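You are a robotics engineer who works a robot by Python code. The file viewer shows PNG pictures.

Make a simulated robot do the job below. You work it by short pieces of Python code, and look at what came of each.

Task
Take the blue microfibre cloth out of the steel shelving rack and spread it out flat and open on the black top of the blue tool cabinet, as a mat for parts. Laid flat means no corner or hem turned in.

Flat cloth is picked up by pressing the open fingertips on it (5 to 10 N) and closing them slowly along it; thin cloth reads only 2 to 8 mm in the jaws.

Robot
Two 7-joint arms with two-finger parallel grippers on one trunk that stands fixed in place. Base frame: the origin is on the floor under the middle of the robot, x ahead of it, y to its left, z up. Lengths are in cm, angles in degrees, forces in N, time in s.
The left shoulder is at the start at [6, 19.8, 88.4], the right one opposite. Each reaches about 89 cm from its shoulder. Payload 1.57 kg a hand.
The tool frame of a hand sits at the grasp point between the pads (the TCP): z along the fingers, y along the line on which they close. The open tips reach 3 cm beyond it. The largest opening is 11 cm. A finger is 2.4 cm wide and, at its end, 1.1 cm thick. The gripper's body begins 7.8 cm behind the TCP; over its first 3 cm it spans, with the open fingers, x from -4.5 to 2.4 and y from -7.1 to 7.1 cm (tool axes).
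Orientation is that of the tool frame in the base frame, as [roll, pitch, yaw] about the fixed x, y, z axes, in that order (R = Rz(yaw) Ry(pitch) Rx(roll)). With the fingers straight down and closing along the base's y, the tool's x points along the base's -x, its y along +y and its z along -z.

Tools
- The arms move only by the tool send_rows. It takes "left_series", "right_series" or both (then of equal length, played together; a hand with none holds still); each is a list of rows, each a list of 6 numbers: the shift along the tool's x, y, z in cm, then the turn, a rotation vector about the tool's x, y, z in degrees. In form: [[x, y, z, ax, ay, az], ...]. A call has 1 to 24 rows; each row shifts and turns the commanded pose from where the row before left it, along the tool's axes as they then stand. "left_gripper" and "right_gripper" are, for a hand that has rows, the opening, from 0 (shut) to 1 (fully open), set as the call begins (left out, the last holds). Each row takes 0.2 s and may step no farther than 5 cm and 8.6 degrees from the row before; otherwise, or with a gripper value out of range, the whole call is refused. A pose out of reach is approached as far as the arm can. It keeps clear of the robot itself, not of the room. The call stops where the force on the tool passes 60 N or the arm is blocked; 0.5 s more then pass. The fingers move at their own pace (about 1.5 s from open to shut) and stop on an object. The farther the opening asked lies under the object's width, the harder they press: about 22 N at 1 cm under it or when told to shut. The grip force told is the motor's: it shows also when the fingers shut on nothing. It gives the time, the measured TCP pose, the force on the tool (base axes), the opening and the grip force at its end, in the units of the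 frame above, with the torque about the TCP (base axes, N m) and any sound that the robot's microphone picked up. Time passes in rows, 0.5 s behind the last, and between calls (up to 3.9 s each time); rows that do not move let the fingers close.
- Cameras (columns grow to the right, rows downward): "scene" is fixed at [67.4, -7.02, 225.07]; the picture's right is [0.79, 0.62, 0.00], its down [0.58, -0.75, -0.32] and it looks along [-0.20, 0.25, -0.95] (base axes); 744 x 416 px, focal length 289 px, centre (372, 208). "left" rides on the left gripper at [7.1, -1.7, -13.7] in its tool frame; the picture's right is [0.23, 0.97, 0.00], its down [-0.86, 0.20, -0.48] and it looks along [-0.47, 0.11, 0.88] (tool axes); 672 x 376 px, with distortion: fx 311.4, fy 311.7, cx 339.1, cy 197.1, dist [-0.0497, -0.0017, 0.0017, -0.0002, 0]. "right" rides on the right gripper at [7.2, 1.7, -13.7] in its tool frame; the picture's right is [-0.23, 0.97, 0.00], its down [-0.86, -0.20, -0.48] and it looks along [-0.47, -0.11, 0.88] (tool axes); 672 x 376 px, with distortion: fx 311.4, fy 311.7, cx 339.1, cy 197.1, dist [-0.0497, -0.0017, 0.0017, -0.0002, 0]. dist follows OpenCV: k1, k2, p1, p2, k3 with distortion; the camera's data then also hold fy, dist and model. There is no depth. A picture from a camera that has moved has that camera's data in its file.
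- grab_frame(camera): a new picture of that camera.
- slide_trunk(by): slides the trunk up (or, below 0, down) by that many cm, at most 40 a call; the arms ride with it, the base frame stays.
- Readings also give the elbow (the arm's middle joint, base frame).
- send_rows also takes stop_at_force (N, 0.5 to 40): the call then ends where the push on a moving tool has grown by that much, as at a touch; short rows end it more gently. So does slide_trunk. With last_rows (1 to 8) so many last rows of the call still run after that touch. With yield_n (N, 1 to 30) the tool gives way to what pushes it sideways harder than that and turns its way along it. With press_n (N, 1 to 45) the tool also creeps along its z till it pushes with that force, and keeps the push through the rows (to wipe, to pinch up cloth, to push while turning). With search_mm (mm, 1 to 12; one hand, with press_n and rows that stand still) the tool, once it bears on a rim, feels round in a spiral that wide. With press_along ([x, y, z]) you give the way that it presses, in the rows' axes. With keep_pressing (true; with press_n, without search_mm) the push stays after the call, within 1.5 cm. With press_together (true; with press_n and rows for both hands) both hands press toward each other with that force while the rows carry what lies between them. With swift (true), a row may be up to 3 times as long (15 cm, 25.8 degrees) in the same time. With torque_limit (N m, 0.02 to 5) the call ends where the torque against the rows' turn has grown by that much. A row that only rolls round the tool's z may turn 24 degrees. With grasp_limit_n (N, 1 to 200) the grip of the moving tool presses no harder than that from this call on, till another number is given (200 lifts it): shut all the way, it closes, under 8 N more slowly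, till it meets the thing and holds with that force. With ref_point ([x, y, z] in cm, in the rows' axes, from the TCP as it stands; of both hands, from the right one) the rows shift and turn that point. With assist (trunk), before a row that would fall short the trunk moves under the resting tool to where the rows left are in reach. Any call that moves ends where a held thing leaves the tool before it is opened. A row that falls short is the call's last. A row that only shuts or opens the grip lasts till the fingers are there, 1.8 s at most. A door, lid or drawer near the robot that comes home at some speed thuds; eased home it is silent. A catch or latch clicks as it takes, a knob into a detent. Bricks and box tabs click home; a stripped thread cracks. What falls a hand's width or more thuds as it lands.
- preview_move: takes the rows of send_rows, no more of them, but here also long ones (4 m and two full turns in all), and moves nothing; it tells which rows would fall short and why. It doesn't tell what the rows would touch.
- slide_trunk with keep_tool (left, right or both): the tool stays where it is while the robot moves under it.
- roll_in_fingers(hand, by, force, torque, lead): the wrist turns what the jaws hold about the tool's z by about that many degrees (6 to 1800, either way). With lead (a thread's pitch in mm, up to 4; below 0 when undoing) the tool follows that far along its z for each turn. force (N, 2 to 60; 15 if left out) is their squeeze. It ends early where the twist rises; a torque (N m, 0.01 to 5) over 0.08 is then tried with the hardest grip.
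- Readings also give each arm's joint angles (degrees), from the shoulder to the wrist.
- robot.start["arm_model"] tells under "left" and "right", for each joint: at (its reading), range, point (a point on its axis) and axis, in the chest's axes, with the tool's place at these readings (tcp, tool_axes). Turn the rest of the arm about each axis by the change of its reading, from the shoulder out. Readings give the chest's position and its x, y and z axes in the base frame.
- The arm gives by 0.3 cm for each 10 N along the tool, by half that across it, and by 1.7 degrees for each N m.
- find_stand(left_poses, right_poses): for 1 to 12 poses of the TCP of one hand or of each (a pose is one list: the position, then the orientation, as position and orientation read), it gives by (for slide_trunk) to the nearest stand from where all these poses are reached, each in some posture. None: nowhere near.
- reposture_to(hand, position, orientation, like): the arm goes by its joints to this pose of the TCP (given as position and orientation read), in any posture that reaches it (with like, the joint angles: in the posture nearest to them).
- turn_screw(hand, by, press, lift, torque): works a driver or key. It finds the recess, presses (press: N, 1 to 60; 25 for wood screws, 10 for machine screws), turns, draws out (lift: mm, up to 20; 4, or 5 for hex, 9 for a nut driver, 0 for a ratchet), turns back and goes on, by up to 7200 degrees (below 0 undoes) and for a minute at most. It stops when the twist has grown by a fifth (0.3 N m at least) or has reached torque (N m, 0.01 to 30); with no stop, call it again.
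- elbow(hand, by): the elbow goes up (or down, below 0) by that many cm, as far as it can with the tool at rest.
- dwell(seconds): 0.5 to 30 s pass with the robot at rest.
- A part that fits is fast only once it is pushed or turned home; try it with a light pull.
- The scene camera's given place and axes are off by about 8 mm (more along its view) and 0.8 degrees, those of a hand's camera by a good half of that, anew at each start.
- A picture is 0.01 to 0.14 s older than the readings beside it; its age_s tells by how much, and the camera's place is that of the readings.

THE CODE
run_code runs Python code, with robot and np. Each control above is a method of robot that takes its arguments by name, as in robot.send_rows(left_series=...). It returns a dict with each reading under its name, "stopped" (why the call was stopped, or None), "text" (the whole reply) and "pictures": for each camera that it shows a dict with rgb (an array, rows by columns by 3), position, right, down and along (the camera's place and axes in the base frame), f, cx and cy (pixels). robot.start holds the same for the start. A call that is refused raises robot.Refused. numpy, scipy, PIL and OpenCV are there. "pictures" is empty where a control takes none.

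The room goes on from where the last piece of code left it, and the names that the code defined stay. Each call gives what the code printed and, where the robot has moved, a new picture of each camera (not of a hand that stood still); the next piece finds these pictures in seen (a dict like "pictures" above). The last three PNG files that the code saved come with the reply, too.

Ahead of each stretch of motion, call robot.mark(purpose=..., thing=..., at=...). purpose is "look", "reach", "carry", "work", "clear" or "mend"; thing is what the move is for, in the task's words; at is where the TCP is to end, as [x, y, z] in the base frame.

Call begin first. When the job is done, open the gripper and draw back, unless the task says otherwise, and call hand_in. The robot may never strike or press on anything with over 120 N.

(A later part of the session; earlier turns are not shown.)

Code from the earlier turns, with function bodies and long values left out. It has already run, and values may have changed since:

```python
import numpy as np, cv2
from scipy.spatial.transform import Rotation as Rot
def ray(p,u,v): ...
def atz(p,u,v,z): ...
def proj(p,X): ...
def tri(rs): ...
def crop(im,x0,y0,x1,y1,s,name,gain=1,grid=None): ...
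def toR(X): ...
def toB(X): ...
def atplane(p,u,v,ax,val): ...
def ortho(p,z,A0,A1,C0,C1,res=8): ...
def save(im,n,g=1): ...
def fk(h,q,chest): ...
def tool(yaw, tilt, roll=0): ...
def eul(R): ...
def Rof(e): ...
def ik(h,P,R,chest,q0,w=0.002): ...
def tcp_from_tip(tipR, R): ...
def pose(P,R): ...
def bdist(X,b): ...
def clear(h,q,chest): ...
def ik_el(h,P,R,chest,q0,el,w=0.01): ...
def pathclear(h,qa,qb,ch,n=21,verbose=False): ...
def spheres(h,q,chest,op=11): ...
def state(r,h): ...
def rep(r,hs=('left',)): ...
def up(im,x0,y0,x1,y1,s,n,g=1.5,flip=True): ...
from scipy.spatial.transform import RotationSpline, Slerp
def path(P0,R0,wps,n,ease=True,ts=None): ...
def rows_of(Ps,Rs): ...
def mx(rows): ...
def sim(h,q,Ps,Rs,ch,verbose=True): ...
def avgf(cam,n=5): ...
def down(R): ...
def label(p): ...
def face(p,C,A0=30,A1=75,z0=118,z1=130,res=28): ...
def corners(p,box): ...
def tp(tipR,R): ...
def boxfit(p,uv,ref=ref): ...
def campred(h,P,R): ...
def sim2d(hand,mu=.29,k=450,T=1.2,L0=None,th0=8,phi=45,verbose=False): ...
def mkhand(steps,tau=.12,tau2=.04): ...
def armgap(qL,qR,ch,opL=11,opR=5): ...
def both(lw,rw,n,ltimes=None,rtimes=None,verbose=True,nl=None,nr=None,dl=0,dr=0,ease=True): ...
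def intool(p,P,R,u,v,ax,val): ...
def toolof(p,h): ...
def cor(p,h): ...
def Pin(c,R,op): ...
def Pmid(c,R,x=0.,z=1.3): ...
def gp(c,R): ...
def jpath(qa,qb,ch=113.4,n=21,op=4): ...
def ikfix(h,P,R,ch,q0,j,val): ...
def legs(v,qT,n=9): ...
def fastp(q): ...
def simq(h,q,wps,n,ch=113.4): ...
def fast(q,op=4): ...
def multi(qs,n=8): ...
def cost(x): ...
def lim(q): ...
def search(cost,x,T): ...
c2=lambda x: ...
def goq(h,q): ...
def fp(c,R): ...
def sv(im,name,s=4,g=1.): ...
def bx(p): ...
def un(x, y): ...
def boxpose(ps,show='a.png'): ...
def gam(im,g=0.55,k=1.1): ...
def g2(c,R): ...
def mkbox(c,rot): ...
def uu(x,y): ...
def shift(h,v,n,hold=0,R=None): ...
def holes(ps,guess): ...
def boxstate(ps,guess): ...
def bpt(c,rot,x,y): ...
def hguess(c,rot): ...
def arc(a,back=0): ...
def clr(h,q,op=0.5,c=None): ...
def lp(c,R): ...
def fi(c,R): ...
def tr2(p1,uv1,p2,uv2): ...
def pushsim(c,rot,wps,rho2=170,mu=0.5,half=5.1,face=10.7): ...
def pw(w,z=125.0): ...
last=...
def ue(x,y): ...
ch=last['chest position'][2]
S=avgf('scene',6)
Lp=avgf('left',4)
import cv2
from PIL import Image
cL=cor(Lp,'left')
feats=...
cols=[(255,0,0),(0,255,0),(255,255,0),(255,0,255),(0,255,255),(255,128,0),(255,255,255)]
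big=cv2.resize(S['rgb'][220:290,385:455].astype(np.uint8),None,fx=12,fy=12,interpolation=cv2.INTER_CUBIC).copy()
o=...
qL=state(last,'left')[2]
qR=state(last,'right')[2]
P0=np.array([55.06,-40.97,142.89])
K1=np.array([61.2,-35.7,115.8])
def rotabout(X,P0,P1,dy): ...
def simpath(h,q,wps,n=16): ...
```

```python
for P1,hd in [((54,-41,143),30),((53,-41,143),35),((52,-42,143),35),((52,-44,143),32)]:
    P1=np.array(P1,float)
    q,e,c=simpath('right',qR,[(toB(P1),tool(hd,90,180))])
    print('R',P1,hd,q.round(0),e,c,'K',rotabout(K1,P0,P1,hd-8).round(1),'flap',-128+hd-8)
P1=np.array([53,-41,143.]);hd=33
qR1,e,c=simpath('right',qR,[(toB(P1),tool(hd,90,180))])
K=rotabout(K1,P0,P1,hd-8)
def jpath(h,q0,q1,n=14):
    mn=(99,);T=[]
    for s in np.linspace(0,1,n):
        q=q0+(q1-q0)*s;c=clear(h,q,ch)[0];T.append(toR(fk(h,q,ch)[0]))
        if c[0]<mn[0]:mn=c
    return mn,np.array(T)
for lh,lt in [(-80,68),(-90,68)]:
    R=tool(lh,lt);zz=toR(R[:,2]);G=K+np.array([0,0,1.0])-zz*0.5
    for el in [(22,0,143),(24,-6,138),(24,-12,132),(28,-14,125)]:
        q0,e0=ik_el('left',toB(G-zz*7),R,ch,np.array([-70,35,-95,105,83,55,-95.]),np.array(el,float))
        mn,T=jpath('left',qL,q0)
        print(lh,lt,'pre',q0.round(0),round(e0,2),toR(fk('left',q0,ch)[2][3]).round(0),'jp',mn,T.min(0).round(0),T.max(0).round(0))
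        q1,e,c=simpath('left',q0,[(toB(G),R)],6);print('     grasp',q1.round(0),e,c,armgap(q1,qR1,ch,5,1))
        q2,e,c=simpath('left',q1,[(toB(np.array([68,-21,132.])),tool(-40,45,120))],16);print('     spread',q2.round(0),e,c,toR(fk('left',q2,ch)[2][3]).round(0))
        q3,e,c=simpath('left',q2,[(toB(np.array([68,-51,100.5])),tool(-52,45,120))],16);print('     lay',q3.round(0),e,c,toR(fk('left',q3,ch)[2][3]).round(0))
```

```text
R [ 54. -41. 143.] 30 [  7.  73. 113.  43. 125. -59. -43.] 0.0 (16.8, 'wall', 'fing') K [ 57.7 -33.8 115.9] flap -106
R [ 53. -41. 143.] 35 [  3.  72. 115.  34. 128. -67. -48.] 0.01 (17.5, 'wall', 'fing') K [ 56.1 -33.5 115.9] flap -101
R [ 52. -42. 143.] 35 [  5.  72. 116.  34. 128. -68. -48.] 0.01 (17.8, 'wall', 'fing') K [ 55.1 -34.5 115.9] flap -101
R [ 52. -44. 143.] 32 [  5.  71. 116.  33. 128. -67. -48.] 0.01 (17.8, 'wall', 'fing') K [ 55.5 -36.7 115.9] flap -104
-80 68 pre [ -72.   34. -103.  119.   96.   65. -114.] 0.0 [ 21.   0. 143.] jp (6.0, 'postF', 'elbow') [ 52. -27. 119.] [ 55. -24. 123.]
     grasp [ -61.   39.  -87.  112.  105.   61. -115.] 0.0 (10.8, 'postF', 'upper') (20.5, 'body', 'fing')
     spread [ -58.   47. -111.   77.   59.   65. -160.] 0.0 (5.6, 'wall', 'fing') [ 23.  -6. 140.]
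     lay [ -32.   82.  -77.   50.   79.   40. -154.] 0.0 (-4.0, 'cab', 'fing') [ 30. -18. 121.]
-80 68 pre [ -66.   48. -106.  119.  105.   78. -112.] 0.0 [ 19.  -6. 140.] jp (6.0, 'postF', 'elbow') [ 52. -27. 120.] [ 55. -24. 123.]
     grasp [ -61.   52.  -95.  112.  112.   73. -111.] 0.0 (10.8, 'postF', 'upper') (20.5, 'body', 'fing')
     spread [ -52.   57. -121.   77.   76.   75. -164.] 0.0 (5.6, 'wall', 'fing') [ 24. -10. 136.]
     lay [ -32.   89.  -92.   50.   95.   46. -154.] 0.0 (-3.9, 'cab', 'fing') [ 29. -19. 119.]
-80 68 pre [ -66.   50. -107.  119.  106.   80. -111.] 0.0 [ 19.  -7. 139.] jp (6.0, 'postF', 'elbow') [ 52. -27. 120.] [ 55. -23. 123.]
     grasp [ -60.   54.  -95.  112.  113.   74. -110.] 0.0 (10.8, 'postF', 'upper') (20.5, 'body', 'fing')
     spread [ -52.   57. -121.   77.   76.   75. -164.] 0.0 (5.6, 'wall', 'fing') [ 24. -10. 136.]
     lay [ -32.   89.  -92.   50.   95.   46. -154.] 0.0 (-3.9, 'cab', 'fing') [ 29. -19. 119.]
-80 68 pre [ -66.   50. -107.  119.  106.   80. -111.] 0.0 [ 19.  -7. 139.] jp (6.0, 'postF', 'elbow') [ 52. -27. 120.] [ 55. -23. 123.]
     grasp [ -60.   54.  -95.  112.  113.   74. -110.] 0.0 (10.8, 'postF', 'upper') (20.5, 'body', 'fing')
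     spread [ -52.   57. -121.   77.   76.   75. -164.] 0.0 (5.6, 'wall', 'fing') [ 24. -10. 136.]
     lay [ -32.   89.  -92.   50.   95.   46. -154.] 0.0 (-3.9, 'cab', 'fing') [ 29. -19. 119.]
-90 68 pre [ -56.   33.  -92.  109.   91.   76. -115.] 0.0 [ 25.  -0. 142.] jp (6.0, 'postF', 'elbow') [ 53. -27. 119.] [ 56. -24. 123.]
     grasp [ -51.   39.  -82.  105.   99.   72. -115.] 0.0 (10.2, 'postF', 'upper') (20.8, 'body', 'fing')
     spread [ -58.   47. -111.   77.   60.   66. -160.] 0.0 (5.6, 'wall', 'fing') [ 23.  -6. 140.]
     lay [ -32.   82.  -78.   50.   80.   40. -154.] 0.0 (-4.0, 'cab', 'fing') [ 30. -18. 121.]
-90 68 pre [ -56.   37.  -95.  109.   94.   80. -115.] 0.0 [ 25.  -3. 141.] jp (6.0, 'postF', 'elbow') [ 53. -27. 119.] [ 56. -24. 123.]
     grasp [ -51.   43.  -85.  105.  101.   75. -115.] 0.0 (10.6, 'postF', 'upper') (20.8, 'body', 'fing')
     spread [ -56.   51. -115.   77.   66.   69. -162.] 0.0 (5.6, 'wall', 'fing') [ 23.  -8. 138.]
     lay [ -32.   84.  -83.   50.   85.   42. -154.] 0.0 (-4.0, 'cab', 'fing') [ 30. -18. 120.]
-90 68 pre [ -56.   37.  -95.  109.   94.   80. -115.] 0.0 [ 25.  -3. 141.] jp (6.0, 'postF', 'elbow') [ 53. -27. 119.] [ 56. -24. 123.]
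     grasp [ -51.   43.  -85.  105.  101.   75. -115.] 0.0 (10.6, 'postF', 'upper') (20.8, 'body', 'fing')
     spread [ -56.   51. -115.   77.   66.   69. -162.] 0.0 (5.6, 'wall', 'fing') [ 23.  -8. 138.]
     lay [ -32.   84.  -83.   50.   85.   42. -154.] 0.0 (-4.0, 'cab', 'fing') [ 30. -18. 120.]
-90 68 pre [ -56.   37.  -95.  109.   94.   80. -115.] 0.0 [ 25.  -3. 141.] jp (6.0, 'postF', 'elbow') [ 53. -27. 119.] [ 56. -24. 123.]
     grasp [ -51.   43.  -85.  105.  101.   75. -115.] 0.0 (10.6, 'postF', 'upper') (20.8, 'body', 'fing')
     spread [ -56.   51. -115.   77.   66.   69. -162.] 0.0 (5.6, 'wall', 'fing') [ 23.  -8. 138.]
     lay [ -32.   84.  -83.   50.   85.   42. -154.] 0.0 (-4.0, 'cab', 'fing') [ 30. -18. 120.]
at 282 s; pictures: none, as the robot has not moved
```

```python
L46=Lp; c46=cL; Rprev=state(last,'right')[:2]
tgt=np.array([53.5,-41,143.])
l,r,Q=both(None,[(toB(tgt),tool(31,90,180))],8)
robot.mark(purpose='carry',thing='blue microfibre cloth',at=toB(tgt).round(1).tolist())
last=robot.send_rows(right_series=r+[[0]*6]*4)
rep(last,['left','right'])
L47=avgf('left',3);c47=cor(L47,'left')
sv(L47['rgb'][::-1,::-1],'l.png',2,1.2)
```

```text
steps (np.float64(0.0), np.float64(0.0)) (np.float64(0.2), np.float64(3.3))
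1 L [ 53. -25. 122.] [-128.   23. -130.  125.   39.   16.  -47.] 0.0 (6.2, 'postF', 'elbow') | R [ 55. -41. 143.] [ 17.  67. 101.  67. 111. -36. -14.] 0.0 (17.5, 'wall', 'fing') | (15.4, 'body', 'body')
3 L [ 53. -25. 122.] [-128.   23. -130.  125.   39.   16.  -47.] 0.0 (6.2, 'postF', 'elbow') | R [ 54. -41. 143.] [ 15.  71. 107.  60. 118. -44. -26.] 0.0 (17.4, 'wall', 'fing') | (16.5, 'body', 'body')
5 L [ 53. -25. 122.] [-128.   23. -130.  125.   39.   16.  -47.] 0.0 (6.2, 'postF', 'elbow') | R [ 54. -41. 143.] [ 11.  73. 111.  51. 123. -53. -36.] 0.0 (17.3, 'wall', 'fing') | (17.7, 'body', 'body')
7 L [ 53. -25. 122.] [-128.   23. -130.  125.   39.   16.  -47.] 0.0 (6.2, 'postF', 'elbow') | R [ 54. -41. 143.] [  7.  73. 114.  42. 126. -60. -43.] 0.0 (17.2, 'wall', 'fing') | (17.6, 'body', 'fing')
every row is in reach
left TCP [ 53.   -24.91 122.52] z [ 0.5  -0.68 -0.53] y [ 0.81  0.59 -0.  ] elbow [ 16.23  13.81 144.1 ] [-129.3   22.7 -131.3  124.9   37.7   15.4  -46.3] F [-0.2, 0.2, 0.3] op 10.96 0.1 [(6.0, 'postF', 'elbow'), (10.5, 'top', 'elbow'), (10.9, 'shelf', 'upper')]
right TCP [ 53.6  -41.   143.05] z [ 0.86  0.51 -0.  ] y [ 0.51 -0.86 -0.  ] elbow [  7.86 -41.73 123.19] [  7.5  72.7 113.5  43.6 125.6 -59.5 -42.2] F [0.1, 0.0, -1.0] op 0.31 21.9 [(17.4, 'wall', 'fing'), (28.9, 'hand', 'elbow'), (29.0, 'cab', 'elbow')]
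stopped None chest 113.33 t 284.2
at 285 s; pictures: scene, right, l.png
```

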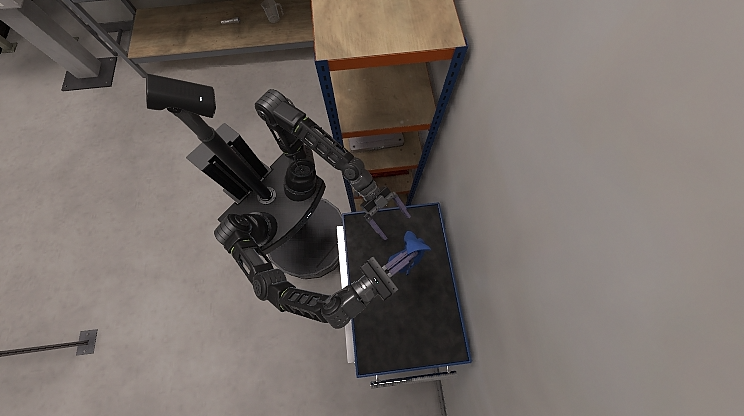

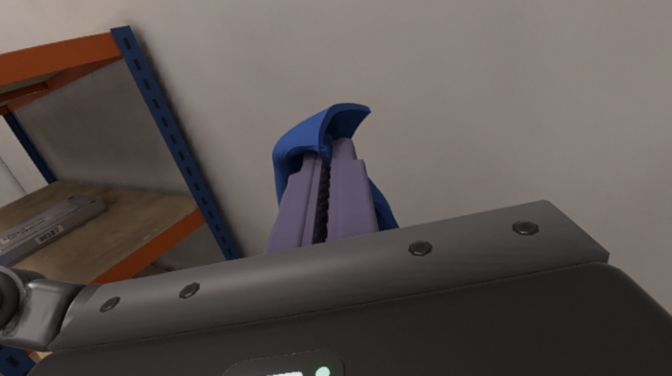

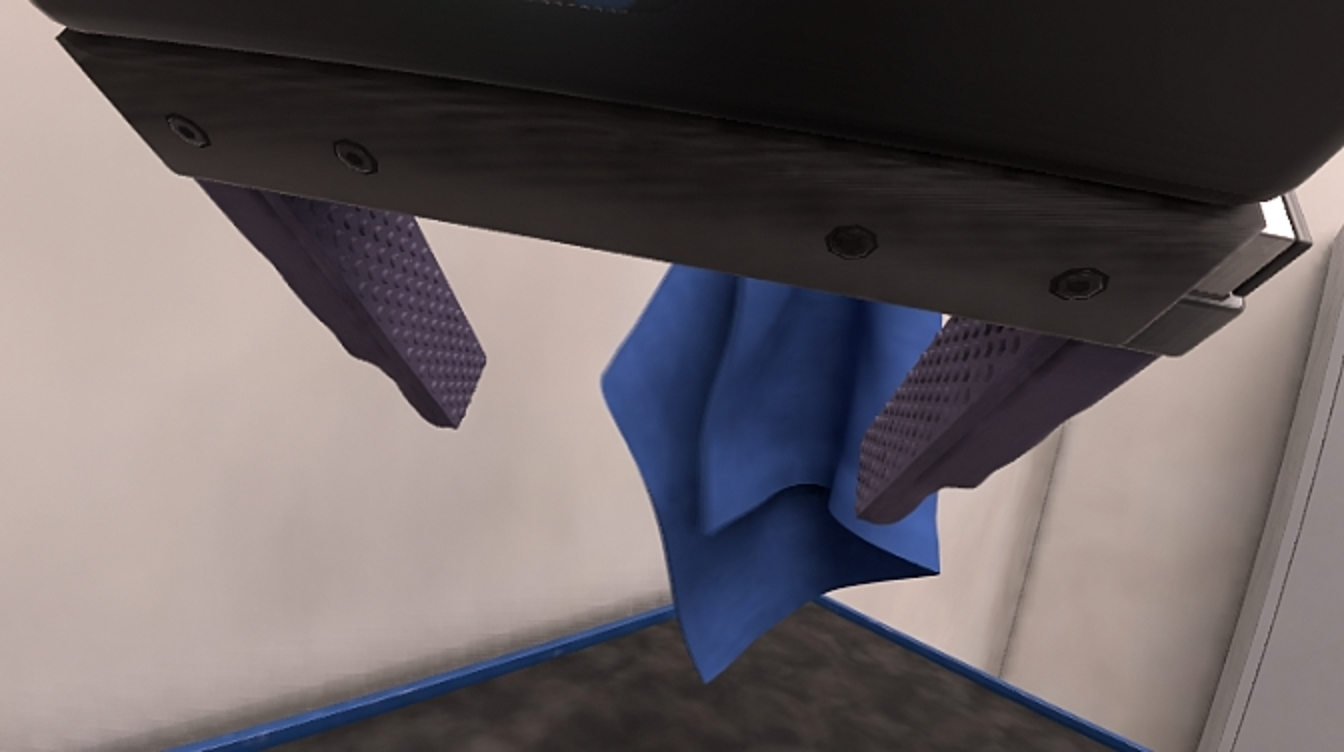

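```python
L47=avgf('left',2);c47=cor(L47,'left')
sv(L47['rgb'][::-1,::-1],'l.png',2,1.2)
S=avgf('scene',4)
sv(S['rgb'][215:285,380:450],'s.png',12,1.3)
```

```text
at 287 s; pictures: l.png, s.png
```

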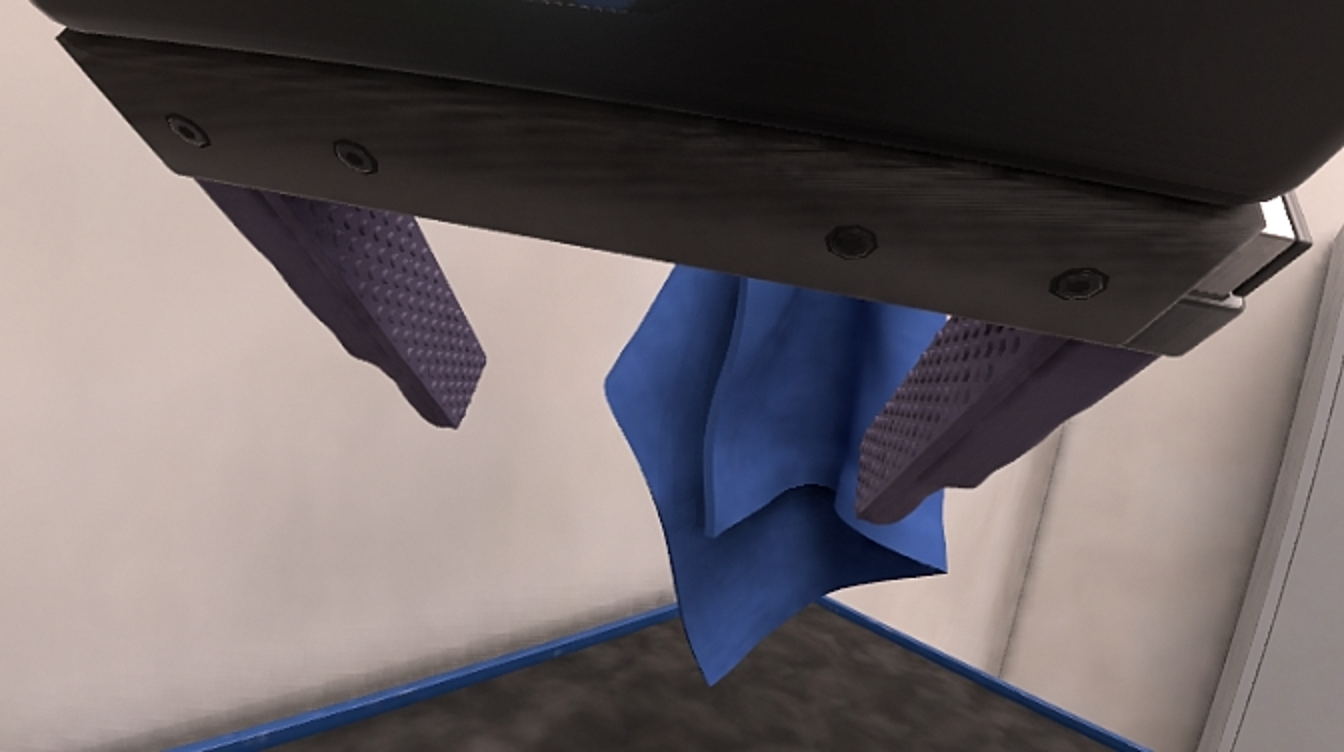

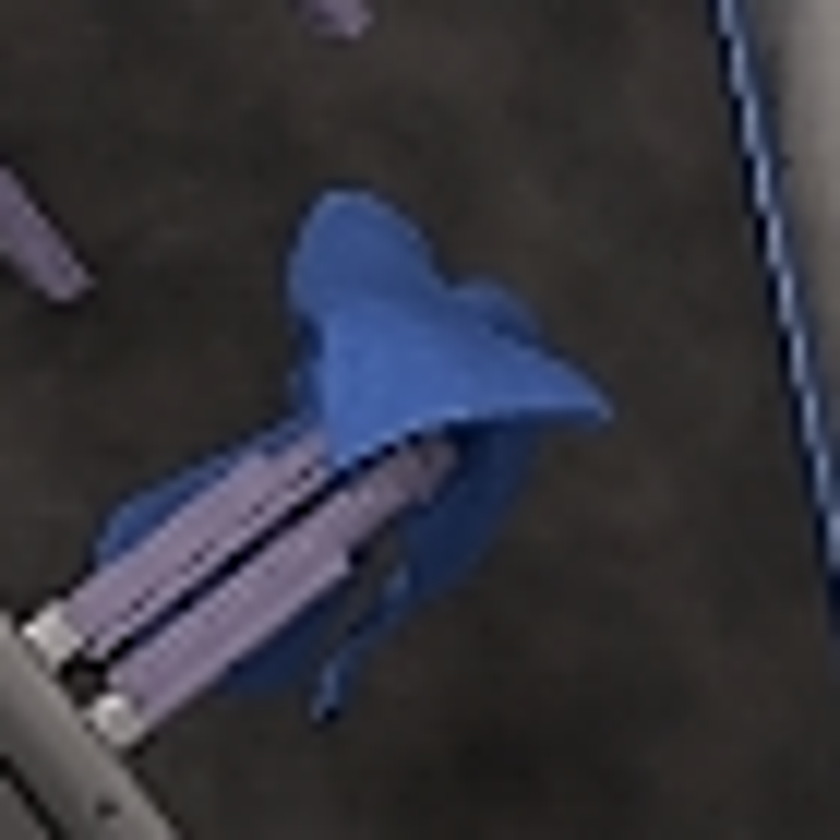

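```python
Pn,Rn,qR=state(last,'right')
def carry(c,Pa,Ra,Pb,Rb):
    M=Rb@Ra.T;c=dict(c);c['position']=Pb+M@(np.array(c['position'])-Pa)
    for k in ('right','down','along'):c[k]=M@np.array(c[k])
    return c
c46r=carry(c46,Rprev[0],Rprev[1],Pn,Rn)
for k,a,b in [('K1',(661,497),(712,537)),('N',(687,650),(711,686)),('leftc',(598,379),(605,385)),('lobeR',(877,564),(947,572))]:
    print(k,tr2(c46r,uu(*a),c47,uu(*b)))
o,d=ray(c47,*uu(712,537))
print([toR(o+d*t).round(1).tolist() for t in (24,26,28,30)])
for xy in [(712,480),(716,400),(745,280),(770,500),(810,485),(835,500)]:
    o,d=ray(c47,*uu(*xy));print(xy,[toR(o+d*t).round(1).tolist() for t in (24,26,28,30)])
```

```text
K1 (array([ 56.4, -33.5, 116.1]), 0.11)
N (array([ 57.3, -37.2, 107.8]), 0.01)
leftc (array([ 61.8, -31.4, 120.6]), 0.48)
lobeR (array([ 49.4, -40.1, 116.3]), 0.12)
[[55.6, -32.3, 116.5], [56.7, -33.9, 115.9], [57.7, -35.5, 115.2], [58.8, -37.0, 114.5]]
(712, 480) [[56.3, -32.6, 118.5], [57.4, -34.2, 118.0], [58.6, -35.7, 117.5], [59.7, -37.3, 117.0]]
(716, 400) [[57.0, -32.8, 121.4], [58.2, -34.3, 121.2], [59.4, -35.9, 120.9], [60.6, -37.5, 120.6]]
(745, 280) [[57.0, -33.0, 126.1], [58.1, -34.6, 126.2], [59.3, -36.2, 126.4], [60.5, -37.8, 126.5]]
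(770, 500) [[54.4, -33.8, 118.3], [55.3, -35.4, 117.7], [56.3, -37.1, 117.2], [57.3, -38.8, 116.7]]
(810, 485) [[53.3, -34.6, 119.1], [54.2, -36.3, 118.7], [55.1, -38.0, 118.2], [56.0, -39.8, 117.8]]
(835, 500) [[52.4, -34.9, 118.8], [53.2, -36.7, 118.4], [54.0, -38.5, 117.9], [54.8, -40.2, 117.4]]
at 287 s; pictures: none, as the robot has not moved
```

```python
qL=state(last,'left')[2]
Rg=tool(-85,78);zz=toR(Rg[:,2]);G=np.array([56.4,-33.3,118.6])
pre=G-zz*8
for el in [(20,3,143),(22,0,143),(24,-3,141)]:
    q0,e0=ik_el('left',toB(pre),Rg,ch,np.array([-70,35,-95,105,83,55,-95.]),np.array(el,float))
    mn,T=jpath('left',qL,q0)
    print('pre',pre.round(1),q0.round(0),round(e0,2),toR(fk('left',q0,ch)[2][3]).round(0),'jp',mn,T.min(0).round(0),T.max(0).round(0),clear('left',q0,ch))
    q1,e,c=simpath('left',q0,[(toB(G),Rg)],6);print('     grasp',q1.round(0),e,c,armgap(q1,qR,ch,5,1))
    q2,e,c=simpath('left',q1,[(toB(np.array([68,-21,132.])),tool(-40,45,110))],16);print('     spread',q2.round(0),e,c,toR(fk('left',q2,ch)[2][3]).round(0))
```

```text
pre [ 55.7 -25.5 120.3] [ -61.   29.  -95.  119.  101.   75. -125.] 0.0 [ 25.   2. 143.] jp (6.0, 'postF', 'elbow') [ 51. -26. 117.] [ 56. -24. 123.] [(8.3, 'postF', 'elbow'), (10.1, 'shelf', 'upper'), (13.6, 'wall', 'fing')]
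     grasp [ -52.   37.  -80.  112.  111.   71. -124.] 0.0 (8.9, 'postF', 'elbow') (21.2, 'body', 'fing')
     spread [ -56.   50. -114.   77.   64.   68. -152.] 0.0 (4.8, 'wall', 'fing') [ 23.  -7. 139.]
pre [ 55.7 -25.5 120.3] [ -60.   33.  -96.  119.  103.   79. -124.] 0.0 [ 24.  -0. 142.] jp (6.0, 'postF', 'elbow') [ 51. -26. 117.] [ 56. -24. 123.] [(10.0, 'postF', 'elbow'), (10.5, 'shelf', 'upper'), (13.6, 'wall', 'fing')]
     grasp [ -53.   40.  -83.  112.  113.   73. -123.] 0.0 (10.5, 'postF', 'upper') (21.2, 'body', 'fing')
     spread [ -55.   53. -116.   77.   69.   71. -153.] 0.0 (4.8, 'wall', 'fing') [ 23.  -9. 138.]
pre [ 55.7 -25.5 120.3] [ -60.   35.  -97.  119.  104.   80. -124.] 0.0 [ 24.  -1. 142.] jp (6.0, 'postF', 'elbow') [ 51. -26. 118.] [ 56. -24. 123.] [(10.6, 'postF', 'upper'), (10.7, 'shelf', 'upper'), (13.6, 'wall', 'fing')]
     grasp [ -53.   41.  -84.  112.  114.   75. -122.] 0.0 (10.6, 'postF', 'upper') (21.2, 'body', 'fing')
     spread [ -54.   54. -117.   77.   70.   72. -153.] 0.0 (4.8, 'wall', 'fing') [ 23.  -9. 138.]
at 287 s; pictures: none, as the robot has not moved
```

```python
Rg=tool(-82,76);zz=toR(Rg[:,2]);pre=G-zz*8
q0,e0=ik_el('left',toB(pre),Rg,ch,np.array([-70,35,-95,105,83,55,-95.]),np.array((22,0,143.)))
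print(q0.round(0),e0,jpath('left',qL,q0)[0])
robot.mark(purpose='reach',thing='blue microfibre cloth',at=toB(G).round(1).tolist())
last=robot.reposture_to(hand='left',position=[float(x) for x in toB(pre)],orientation=[float(x) for x in eul(Rg)],like=[float(x) for x in q0])
rep(last,['left','right'])
L48=avgf('left',2);c48=cor(L48,'left')
sv(L48['rgb'][::-1,::-1],'l.png',2,1.2)
```

```text
[ -67.   34. -101.  121.  103.   74. -122.] 7.757451793570119e-05 (6.0, 'postF', 'elbow')
left TCP [ 55.44 -25.52 120.52] z [ 0.13 -0.96 -0.25] y [ 0.99  0.14 -0.  ] elbow [ 22.16   0.79 143.09] [ -67.7   32.  -101.4  121.   102.3   72.4 -122.3] F [-0.5, 0.6, -0.6] op 10.96 0.1 [(9.6, 'postF', 'elbow'), (10.8, 'shelf', 'upper'), (14.0, 'wall', 'fing')]
right TCP [ 53.61 -41.   143.05] z [ 0.86  0.51 -0.  ] y [ 0.51 -0.86 -0.  ] elbow [  7.94 -41.7  122.99] [  7.5  72.6 113.5  43.6 125.6 -59.5 -42.2] F [-0.1, 0.0, -1.2] op 0.31 21.9 [(17.4, 'wall', 'fing'), (29.0, 'cab', 'elbow'), (29.0, 'hand', 'elbow')]
stopped None chest 113.31 t 289.9
at 290 s; pictures: scene, left, l.png
```

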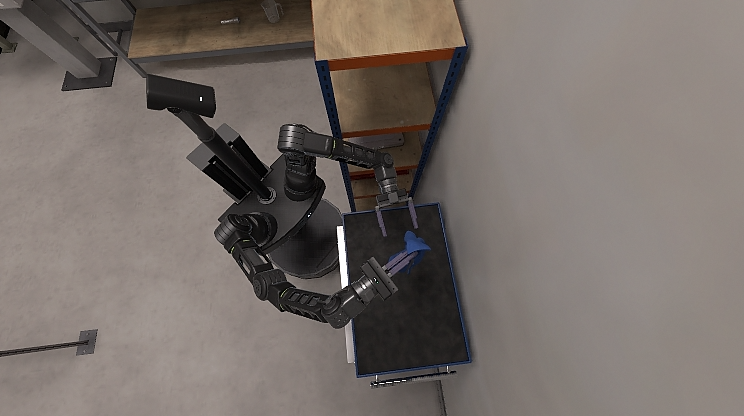

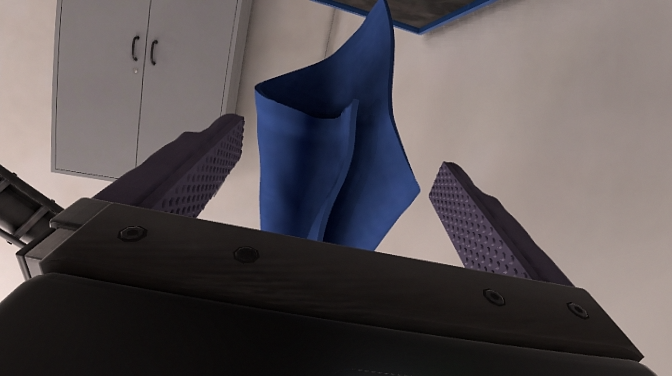

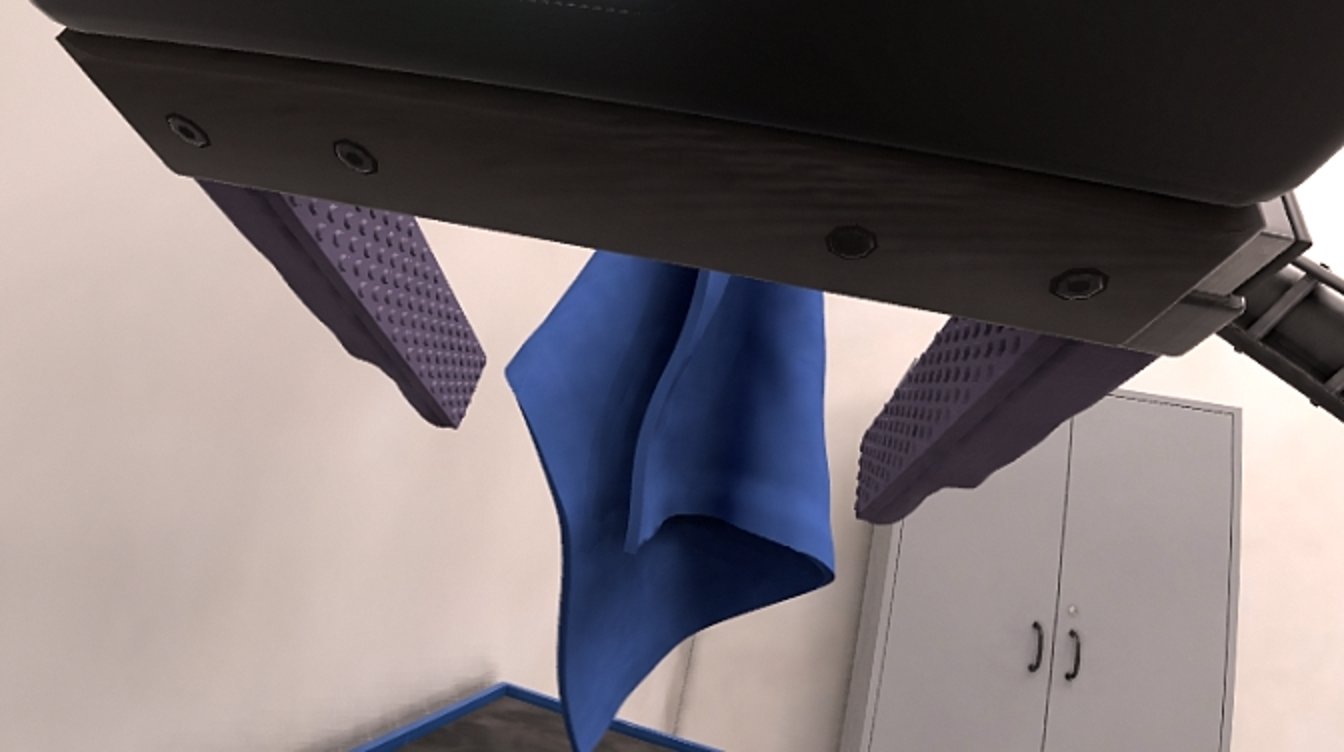

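```python
print('K1',tr2(c47,uu(710,537),c48,uu(630,552)))
print('leftc',tr2(c47,uu(605,385),c48,uu(505,373)))
def curve3(cA,ptsA,cB,ptsB):
    ptsB=np.array(ptsB,float);s=np.linspace(0,len(ptsB)-1,120)
    B=np.stack([np.interp(s,np.arange(len(ptsB)),ptsB[:,i]) for i in (0,1)],1)
    for a in ptsA:
        res=[tri([ray(cA,*uu(*a)),ray(cB,*uu(*b))]) for b in B];i=np.argmin([sum(x[1]) for x in res])
        print(a,B[i].round(0),toR(res[i][0]).round(1),round(sum(res[i][1]),2))
curve3(c48,[(636,490),(645,430),(670,370),(700,290)],c47,[(710,537),(708,470),(712,410),(728,350),(742,300),(744,278)])
curve3(c48,[(655,530),(665,519),(690,515),(730,525),(780,548)],c47,[(712,537),(740,520),(770,500),(795,487),(815,484),(835,492),(840,512),(870,535),(947,572)])
```

```text
K1 (array([ 56.8, -33.8, 115.9]), 0.23)
leftc (array([ 62.2, -31.5, 121. ]), 0.53)
(636, 490) [708. 478.] [ 57.1 -33.4 118.2] 0.03
(645, 430) [711. 427.] [ 57.1 -32.9 120.3] 0.03
(670, 370) [722. 374.] [ 56.5 -32.1 122.5] 0.01
(700, 290) [743. 294.] [ 56.  -31.6 125.5] 0.01
(655, 530) [809. 485.] [ 58.3 -44.2 116.7] 0.0
(665, 519) [796. 487.] [ 57.1 -40.5 117.3] 0.14
(690, 515) [813. 484.] [ 56.  -40.  117.8] 0.0
(730, 525) [838. 502.] [ 54.  -38.7 117.8] 0.03
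(780, 548) [875. 537.] [ 51.7 -37.6 117.3] 0.04
at 290 s; pictures: none, as the robot has not moved
```

```python
G=np.array([56.85,-33.3,118.3])
P,R,q=state(last,'left')
fr=np.array([0,0.02,0.06,0.13,0.25,0.42,0.62,0.8,0.93,1.0])
Ps=P+np.outer(fr,toB(G)-P);Rs=Slerp([0,1],Rot.from_matrix([R,Rg]))(fr).as_matrix()
rows=rows_of(Ps,Rs)
print(robot.preview_move(left_series=rows)['text'])
last=robot.send_rows(left_series=rows,left_gripper=0.33)
rep(last,['left'])
L49=avgf('left',2);c49=cor(L49,'left')
sv(L49['rgb'][::-1,::-1],'l.png',2,1.2)
```

```text
every row is in reach
left TCP [ 56.72 -33.27 118.33] z [ 0.13 -0.96 -0.24] y [ 0.99  0.13 -0.  ] elbow [ 26.03  -0.59 141.49] [ -54.    31.9  -78.1  113.   108.7   62.6 -124.8] F [-0.5, 0.0, -0.2] op 3.67 0.0 [(10.1, 'postF', 'upper'), (10.2, 'shelf', 'upper'), (12.7, 'wall', 'fing')]
stopped None chest 113.3 t 292.5
at 293 s; pictures: scene, left, l.png
```

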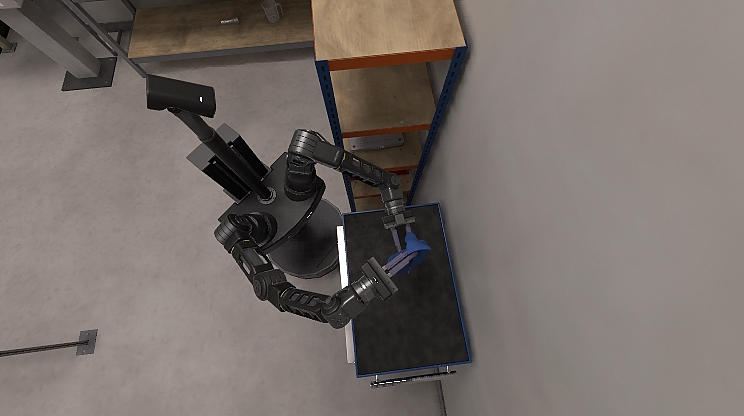

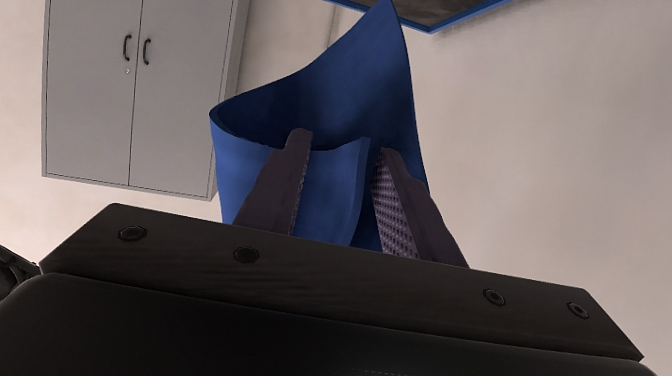

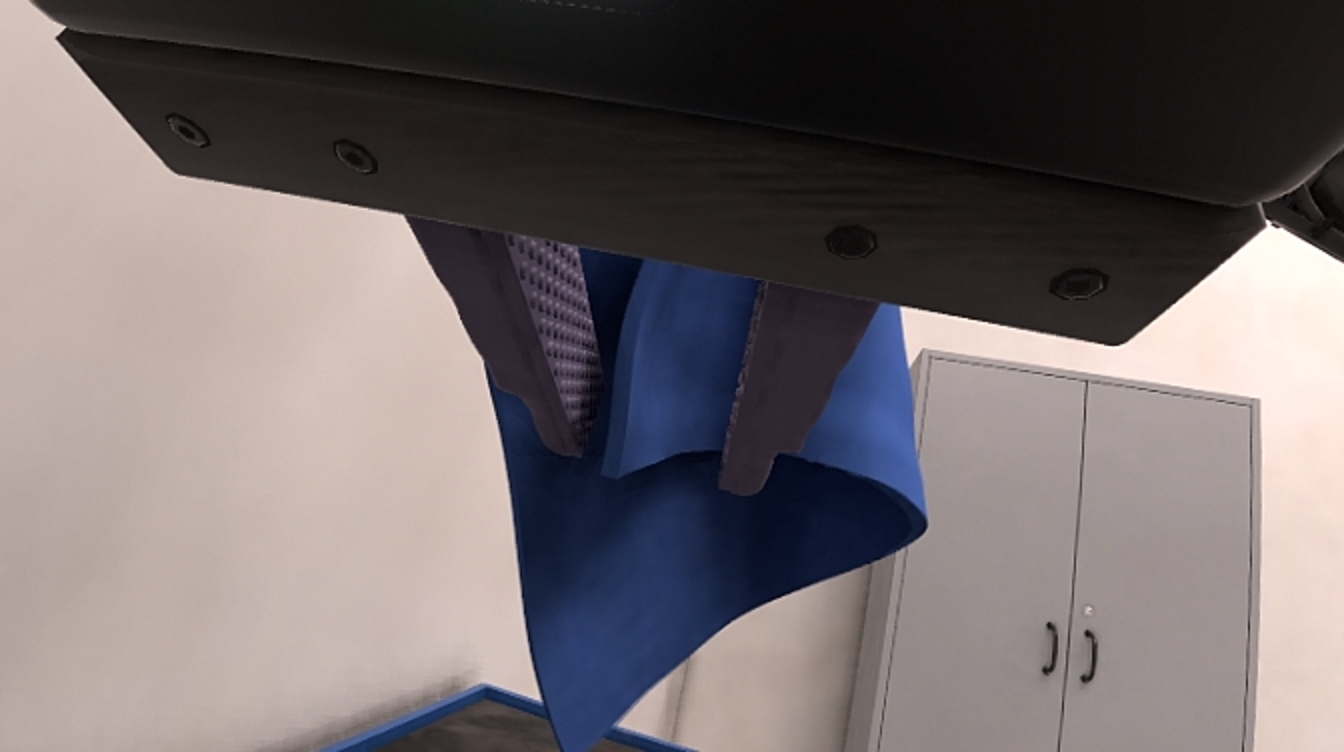

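```python
P,R,q=state(last,'left')
for cc,uv in [(c48,(630,552)),(c47,(710,537))]:
    X,e=tr2(cc,uu(*uv),c49,uu(611,477));print(X,e,(R.T@(toB(X)-P)).round(1))
for xy in [(611,477),(618,400),(635,300)]:
    o,d=ray(c49,*uu(*xy));print(xy,[(R.T@(o+d*t-P)).round(1).tolist() for t in (14,15,16,17,18)])
curve3(c49,[(614,430),(620,370),(635,300)],c47,[(710,537),(708,470),(712,410),(728,350),(742,300),(744,278)])
```

```text
[ 56.8 -32.6 116. ] 0.53 [ 2.4  0.2 -0.1]
[ 57.3 -34.4 115.8] 0.58 [2.2 0.4 1.8]
(611, 477) [[2.6, 0.4, -0.3], [2.3, 0.5, 0.6], [2.1, 0.7, 1.6], [1.8, 0.8, 2.5], [1.5, 1.0, 3.5]]
(618, 400) [[1.0, 0.6, -0.9], [0.6, 0.8, -0.0], [0.2, 0.9, 0.9], [-0.1, 1.1, 1.8], [-0.5, 1.3, 2.7]]
(635, 300) [[-1.0, 0.7, -2.0], [-1.5, 0.9, -1.1], [-2.0, 1.0, -0.3], [-2.6, 1.2, 0.5], [-3.1, 1.4, 1.3]]
(614, 430) [709. 492.] [ 58.  -34.8 117.2] 0.01
(620, 370) [709. 457.] [ 58.1 -34.5 118.8] 0.03
(635, 300) [712. 414.] [ 58.  -34.  120.6] 0.0
at 293 s; pictures: none, as the robot has not moved
```

```python
rows=[[0.1,0.15,0.3,0,0,0],[0.1,0.15,0.3,0,0,0]]+[[0]*6]*3
last=robot.send_rows(left_series=rows,left_gripper=0,grasp_limit_n=200)
rep(last,['left','right'])
L50=avgf('left',2);c50=cor(L50,'left')
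sv(L50['rgb'][::-1,::-1],'l.png',2,1.4)
```

```text
left TCP [ 57.08 -33.88 118.02] z [ 0.13 -0.96 -0.24] y [ 0.99  0.14 -0.  ] elbow [ 26.37  -1.31 141.14] [ -52.4   32.9  -76.7  111.9  109.4   62.8 -124.6] F [0.0, 0.0, 0.6] op 0.29 22.2 [(10.1, 'postF', 'upper'), (10.3, 'shelf', 'upper'), (12.3, 'wall', 'fing')]
right TCP [ 53.61 -41.01 143.06] z [ 0.86  0.51 -0.  ] y [ 0.51 -0.86 -0.  ] elbow [  7.74 -41.71 122.9 ] [  7.5  72.6 113.5  43.7 125.6 -59.4 -42.1] F [0.4, 0.0, -0.8] op 0.31 22.1 [(17.4, 'wall', 'fing'), (29.0, 'cab', 'elbow'), (29.0, 'hand', 'elbow')]
stopped None chest 113.3 t 294.5
at 295 s; pictures: scene, left, l.png
```

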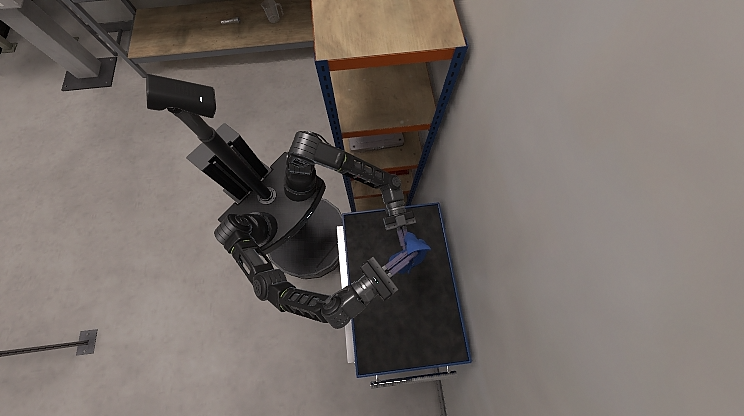

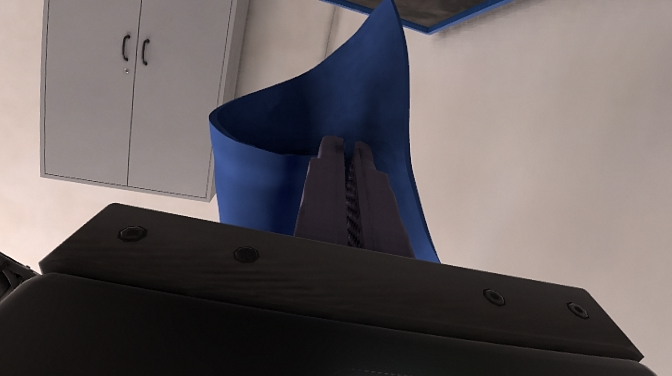

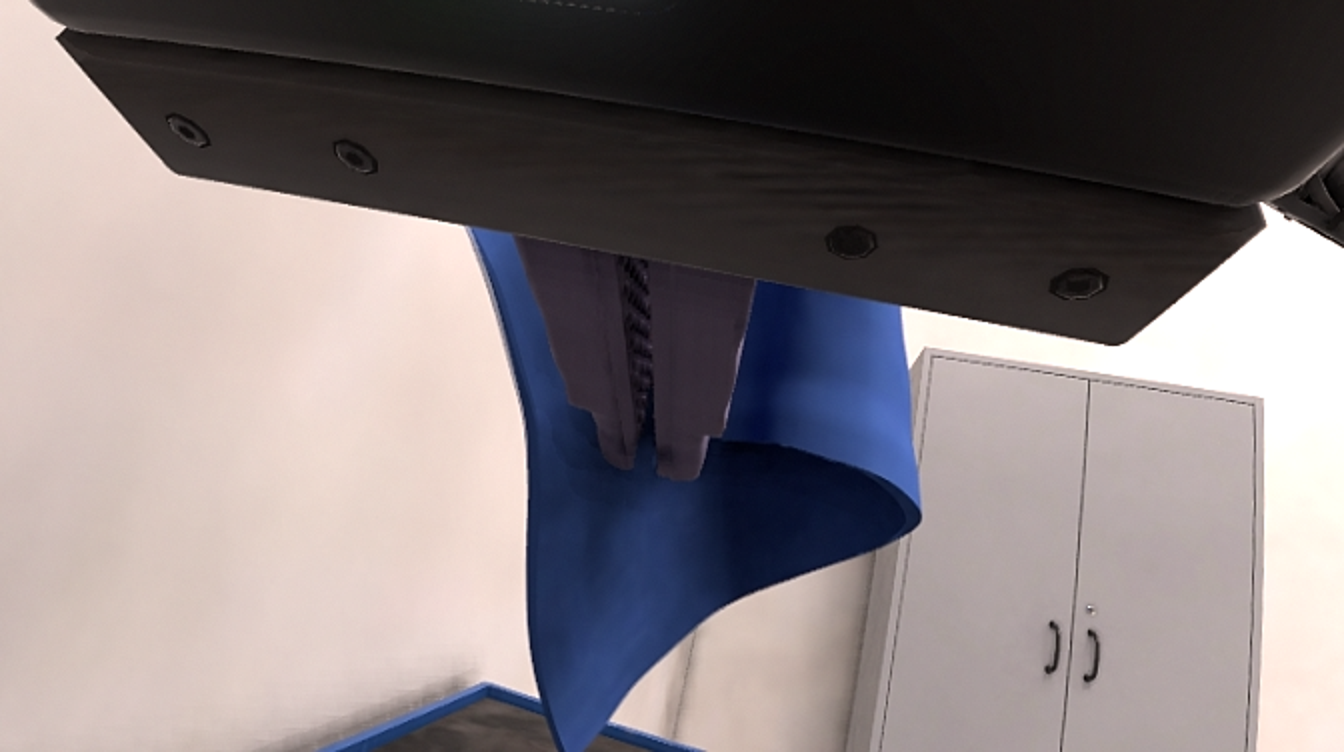

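```python
L50=avgf('left',6)
im=L50['rgb'][::-1,::-1][110:270,250:400]
sv(gam(im),'l.png',6,1.0)
P,R,q=state(last,'left');c50=cor(L50,'left')
for X in [(1.2,0,3),(0,0,3),(-1.2,0,3),(1.2,0,2),(1.2,0,1),(1.2,0,0),(0,0,2),(0,0,1),(-1.2,0,2),(-1.2,0,1)]:
    u,v=proj(c50,P+R@np.array(X))[0];print(X,round((671-u-250+.5)*6),round((375-v-110+.5)*6))
```

```text
(1.2, 0, 3) 456 754
(0, 0, 3) 485 637
(-1.2, 0, 3) 513 526
(1.2, 0, 2) 454 718
(1.2, 0, 1) 451 678
(1.2, 0, 0) 449 633
(0, 0, 2) 485 596
(0, 0, 1) 484 550
(-1.2, 0, 2) 514 481
(-1.2, 0, 1) 515 431
at 296 s; pictures: l.png
```

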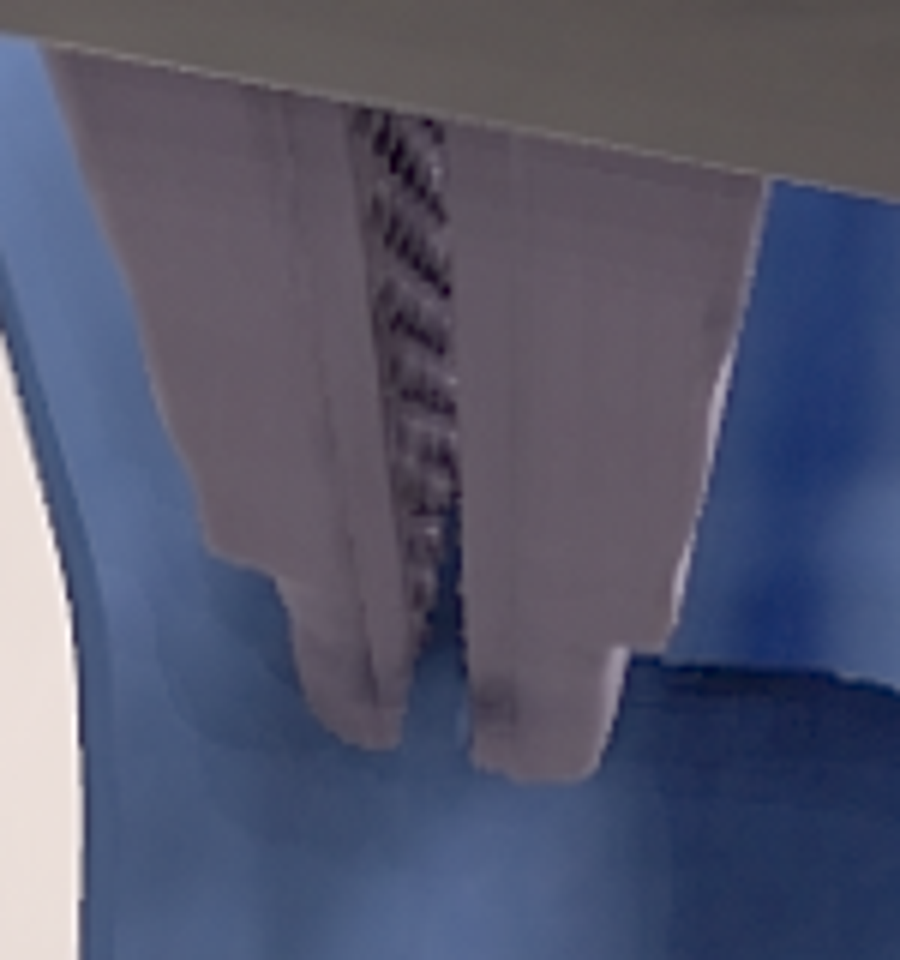

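```python
def enh(im):
    im=im.astype(float);g=im.sum(2);lo,hi=np.percentile(im,1),np.percentile(im,85)
    return np.clip((im-lo)/(hi-lo),0,1)*255
a=L49['rgb'][::-1,::-1][130:290,250:400];b=L50['rgb'][::-1,::-1][130:290,250:400]
sv(np.hstack([enh(a),enh(b)]),'l.png',5,1.0)
S=avgf('scene',4)
sv(S['rgb'][205:275,375:445],'s.png',12,1.3)
print(last['text'])
```

```text
t: 294.5
left_position: [64.32, 16.4, 118.02]
left_orientation: [-179.8, 76.2, 143.0]
left_ft_force: [0.0, 0.0, 0.6]
left_mean force: [0.4, 0.03, -0.01]
left_wrist_torque: [-0.03, 0.0, -0.01]
left_opening: 0.29
left_finger_force: 22.2
left_joint angles: [-52.4, 32.9, -76.7, 111.9, 109.4, 62.8, -124.6]
left_elbow: [19.57, 17.72, 141.14]
right_position: [66.9, 8.91, 143.06]
right_orientation: [-170.6, -89.8, 66.3]
right_ft_force: [0.4, 0.0, -0.8]
right_mean force: [-0.02, -0.18, -0.63]
right_wrist_torque: [-0.03, 0.0, -0.11]
right_opening: 0.31
right_finger_force: 22.1
right_joint angles: [7.5, 72.6, 113.5, 43.7, 125.6, -59.4, -42.1]
right_elbow: [34.96, -24.02, 122.9]
left joints allow a turn about the tool's z of: [50.0, -300.0]
trunk travel left (down, up): [-58.2, 0.8]
chest position: [0.29, -0.02, 113.3]
chest axes: [[1.0, 0.0, -0.0023], [0.0, 1.0, -0.0002], [0.0023, 0.0002, 1.0]]
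stops so far: 1, the hardest at 85 N
at 296 s; pictures: l.png, s.png
```

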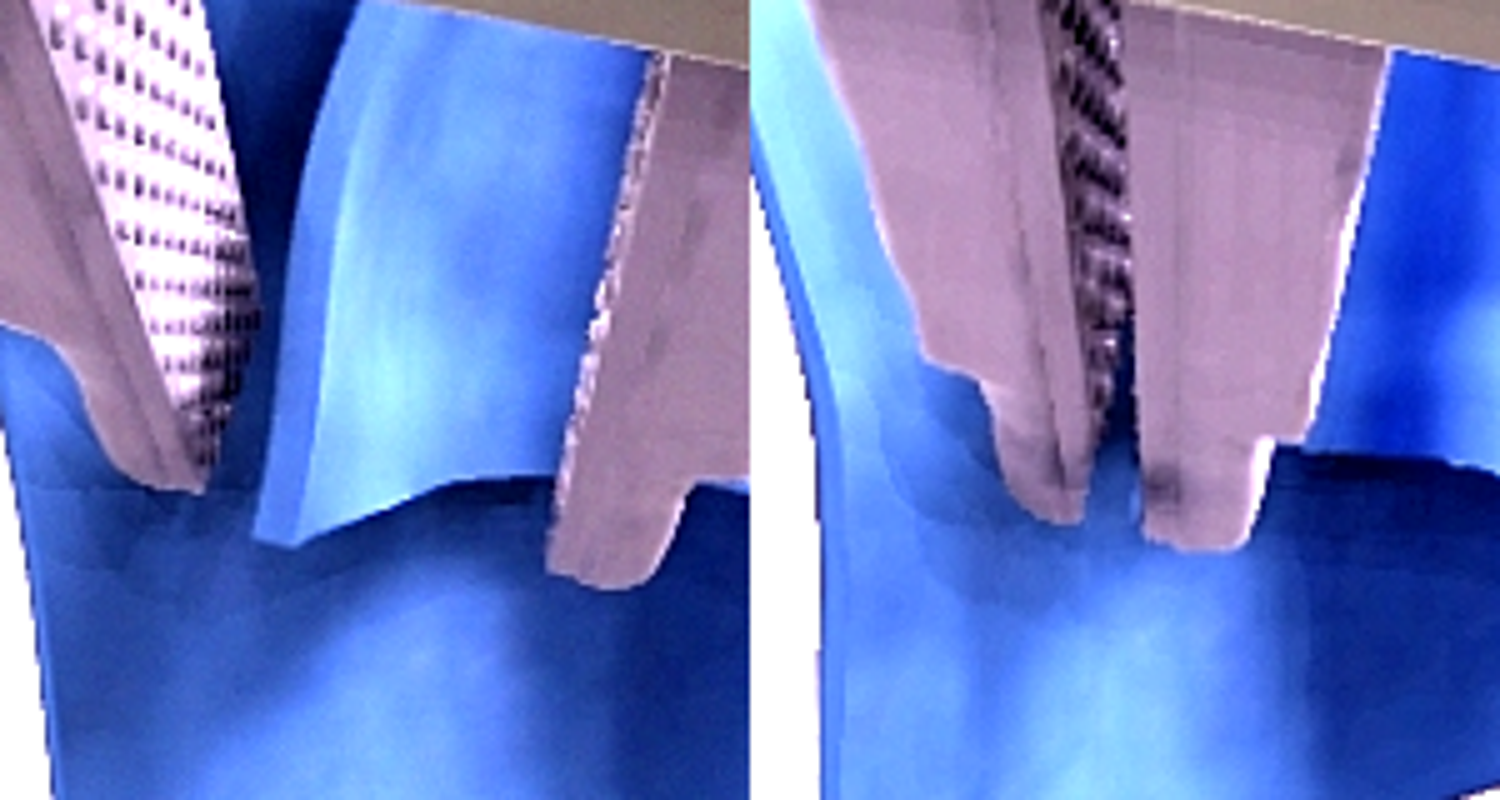

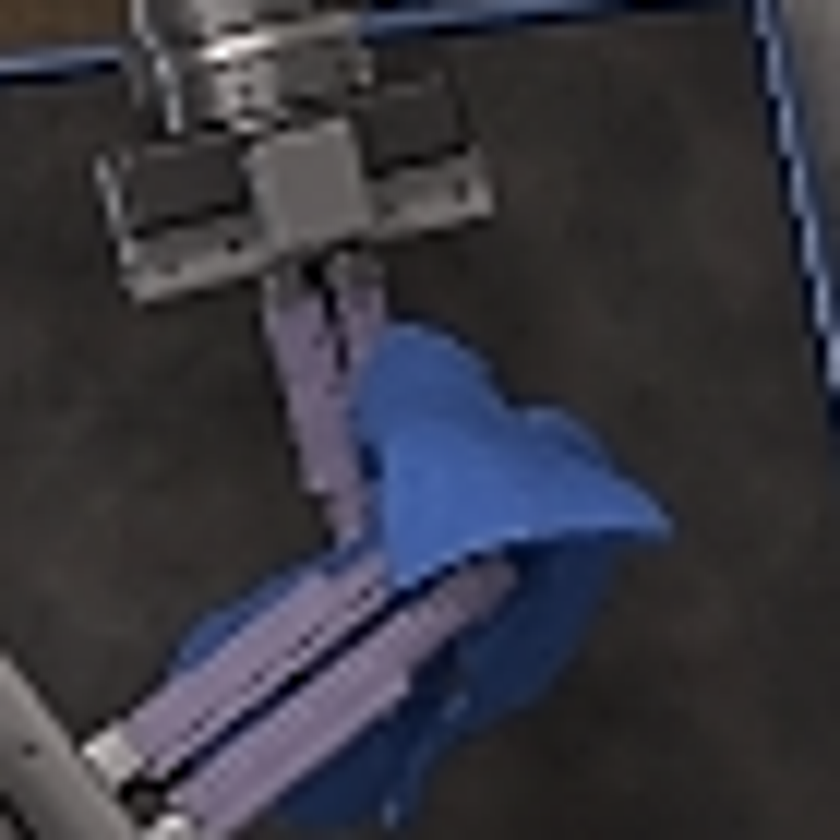

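```python
P,R,q=state(last,'left')
robot.mark(purpose='mend',thing='blue microfibre cloth',at=(P+R@np.array([0,0.2,2.0])).round(1).tolist())
rows=[[0]*6]*3+[[0,0.05,0.4,0,0,0],[0,0.05,0.6,0,0,0],[0,0.05,0.6,0,0,0],[0,0.05,0.4,0,0,0]]
last=robot.send_rows(left_series=rows,left_gripper=0.24)
rep(last,['left'])
L51=avgf('left',3);c51=cor(L51,'left')
sv(L51['rgb'][::-1,::-1],'l.png',2,1.4)
sv(enh(L51['rgb'][::-1,::-1][130:290,250:400]),'z.png',5,1.0)
```

```text
left TCP [ 57.56 -35.69 117.39] z [ 0.13 -0.96 -0.24] y [ 0.99  0.14 -0.  ] elbow [ 26.59  -2.64 139.93] [ -49.6   35.7  -73.3  109.   111.5   62.5 -123.9] F [0.0, -0.3, 0.3] op 2.59 0.1 [(10.3, 'postF', 'upper'), (10.4, 'shelf', 'upper'), (11.9, 'wall', 'fing')]
stopped None chest 113.32 t 297.9
at 298 s; pictures: scene, left, l.png, z.png
```

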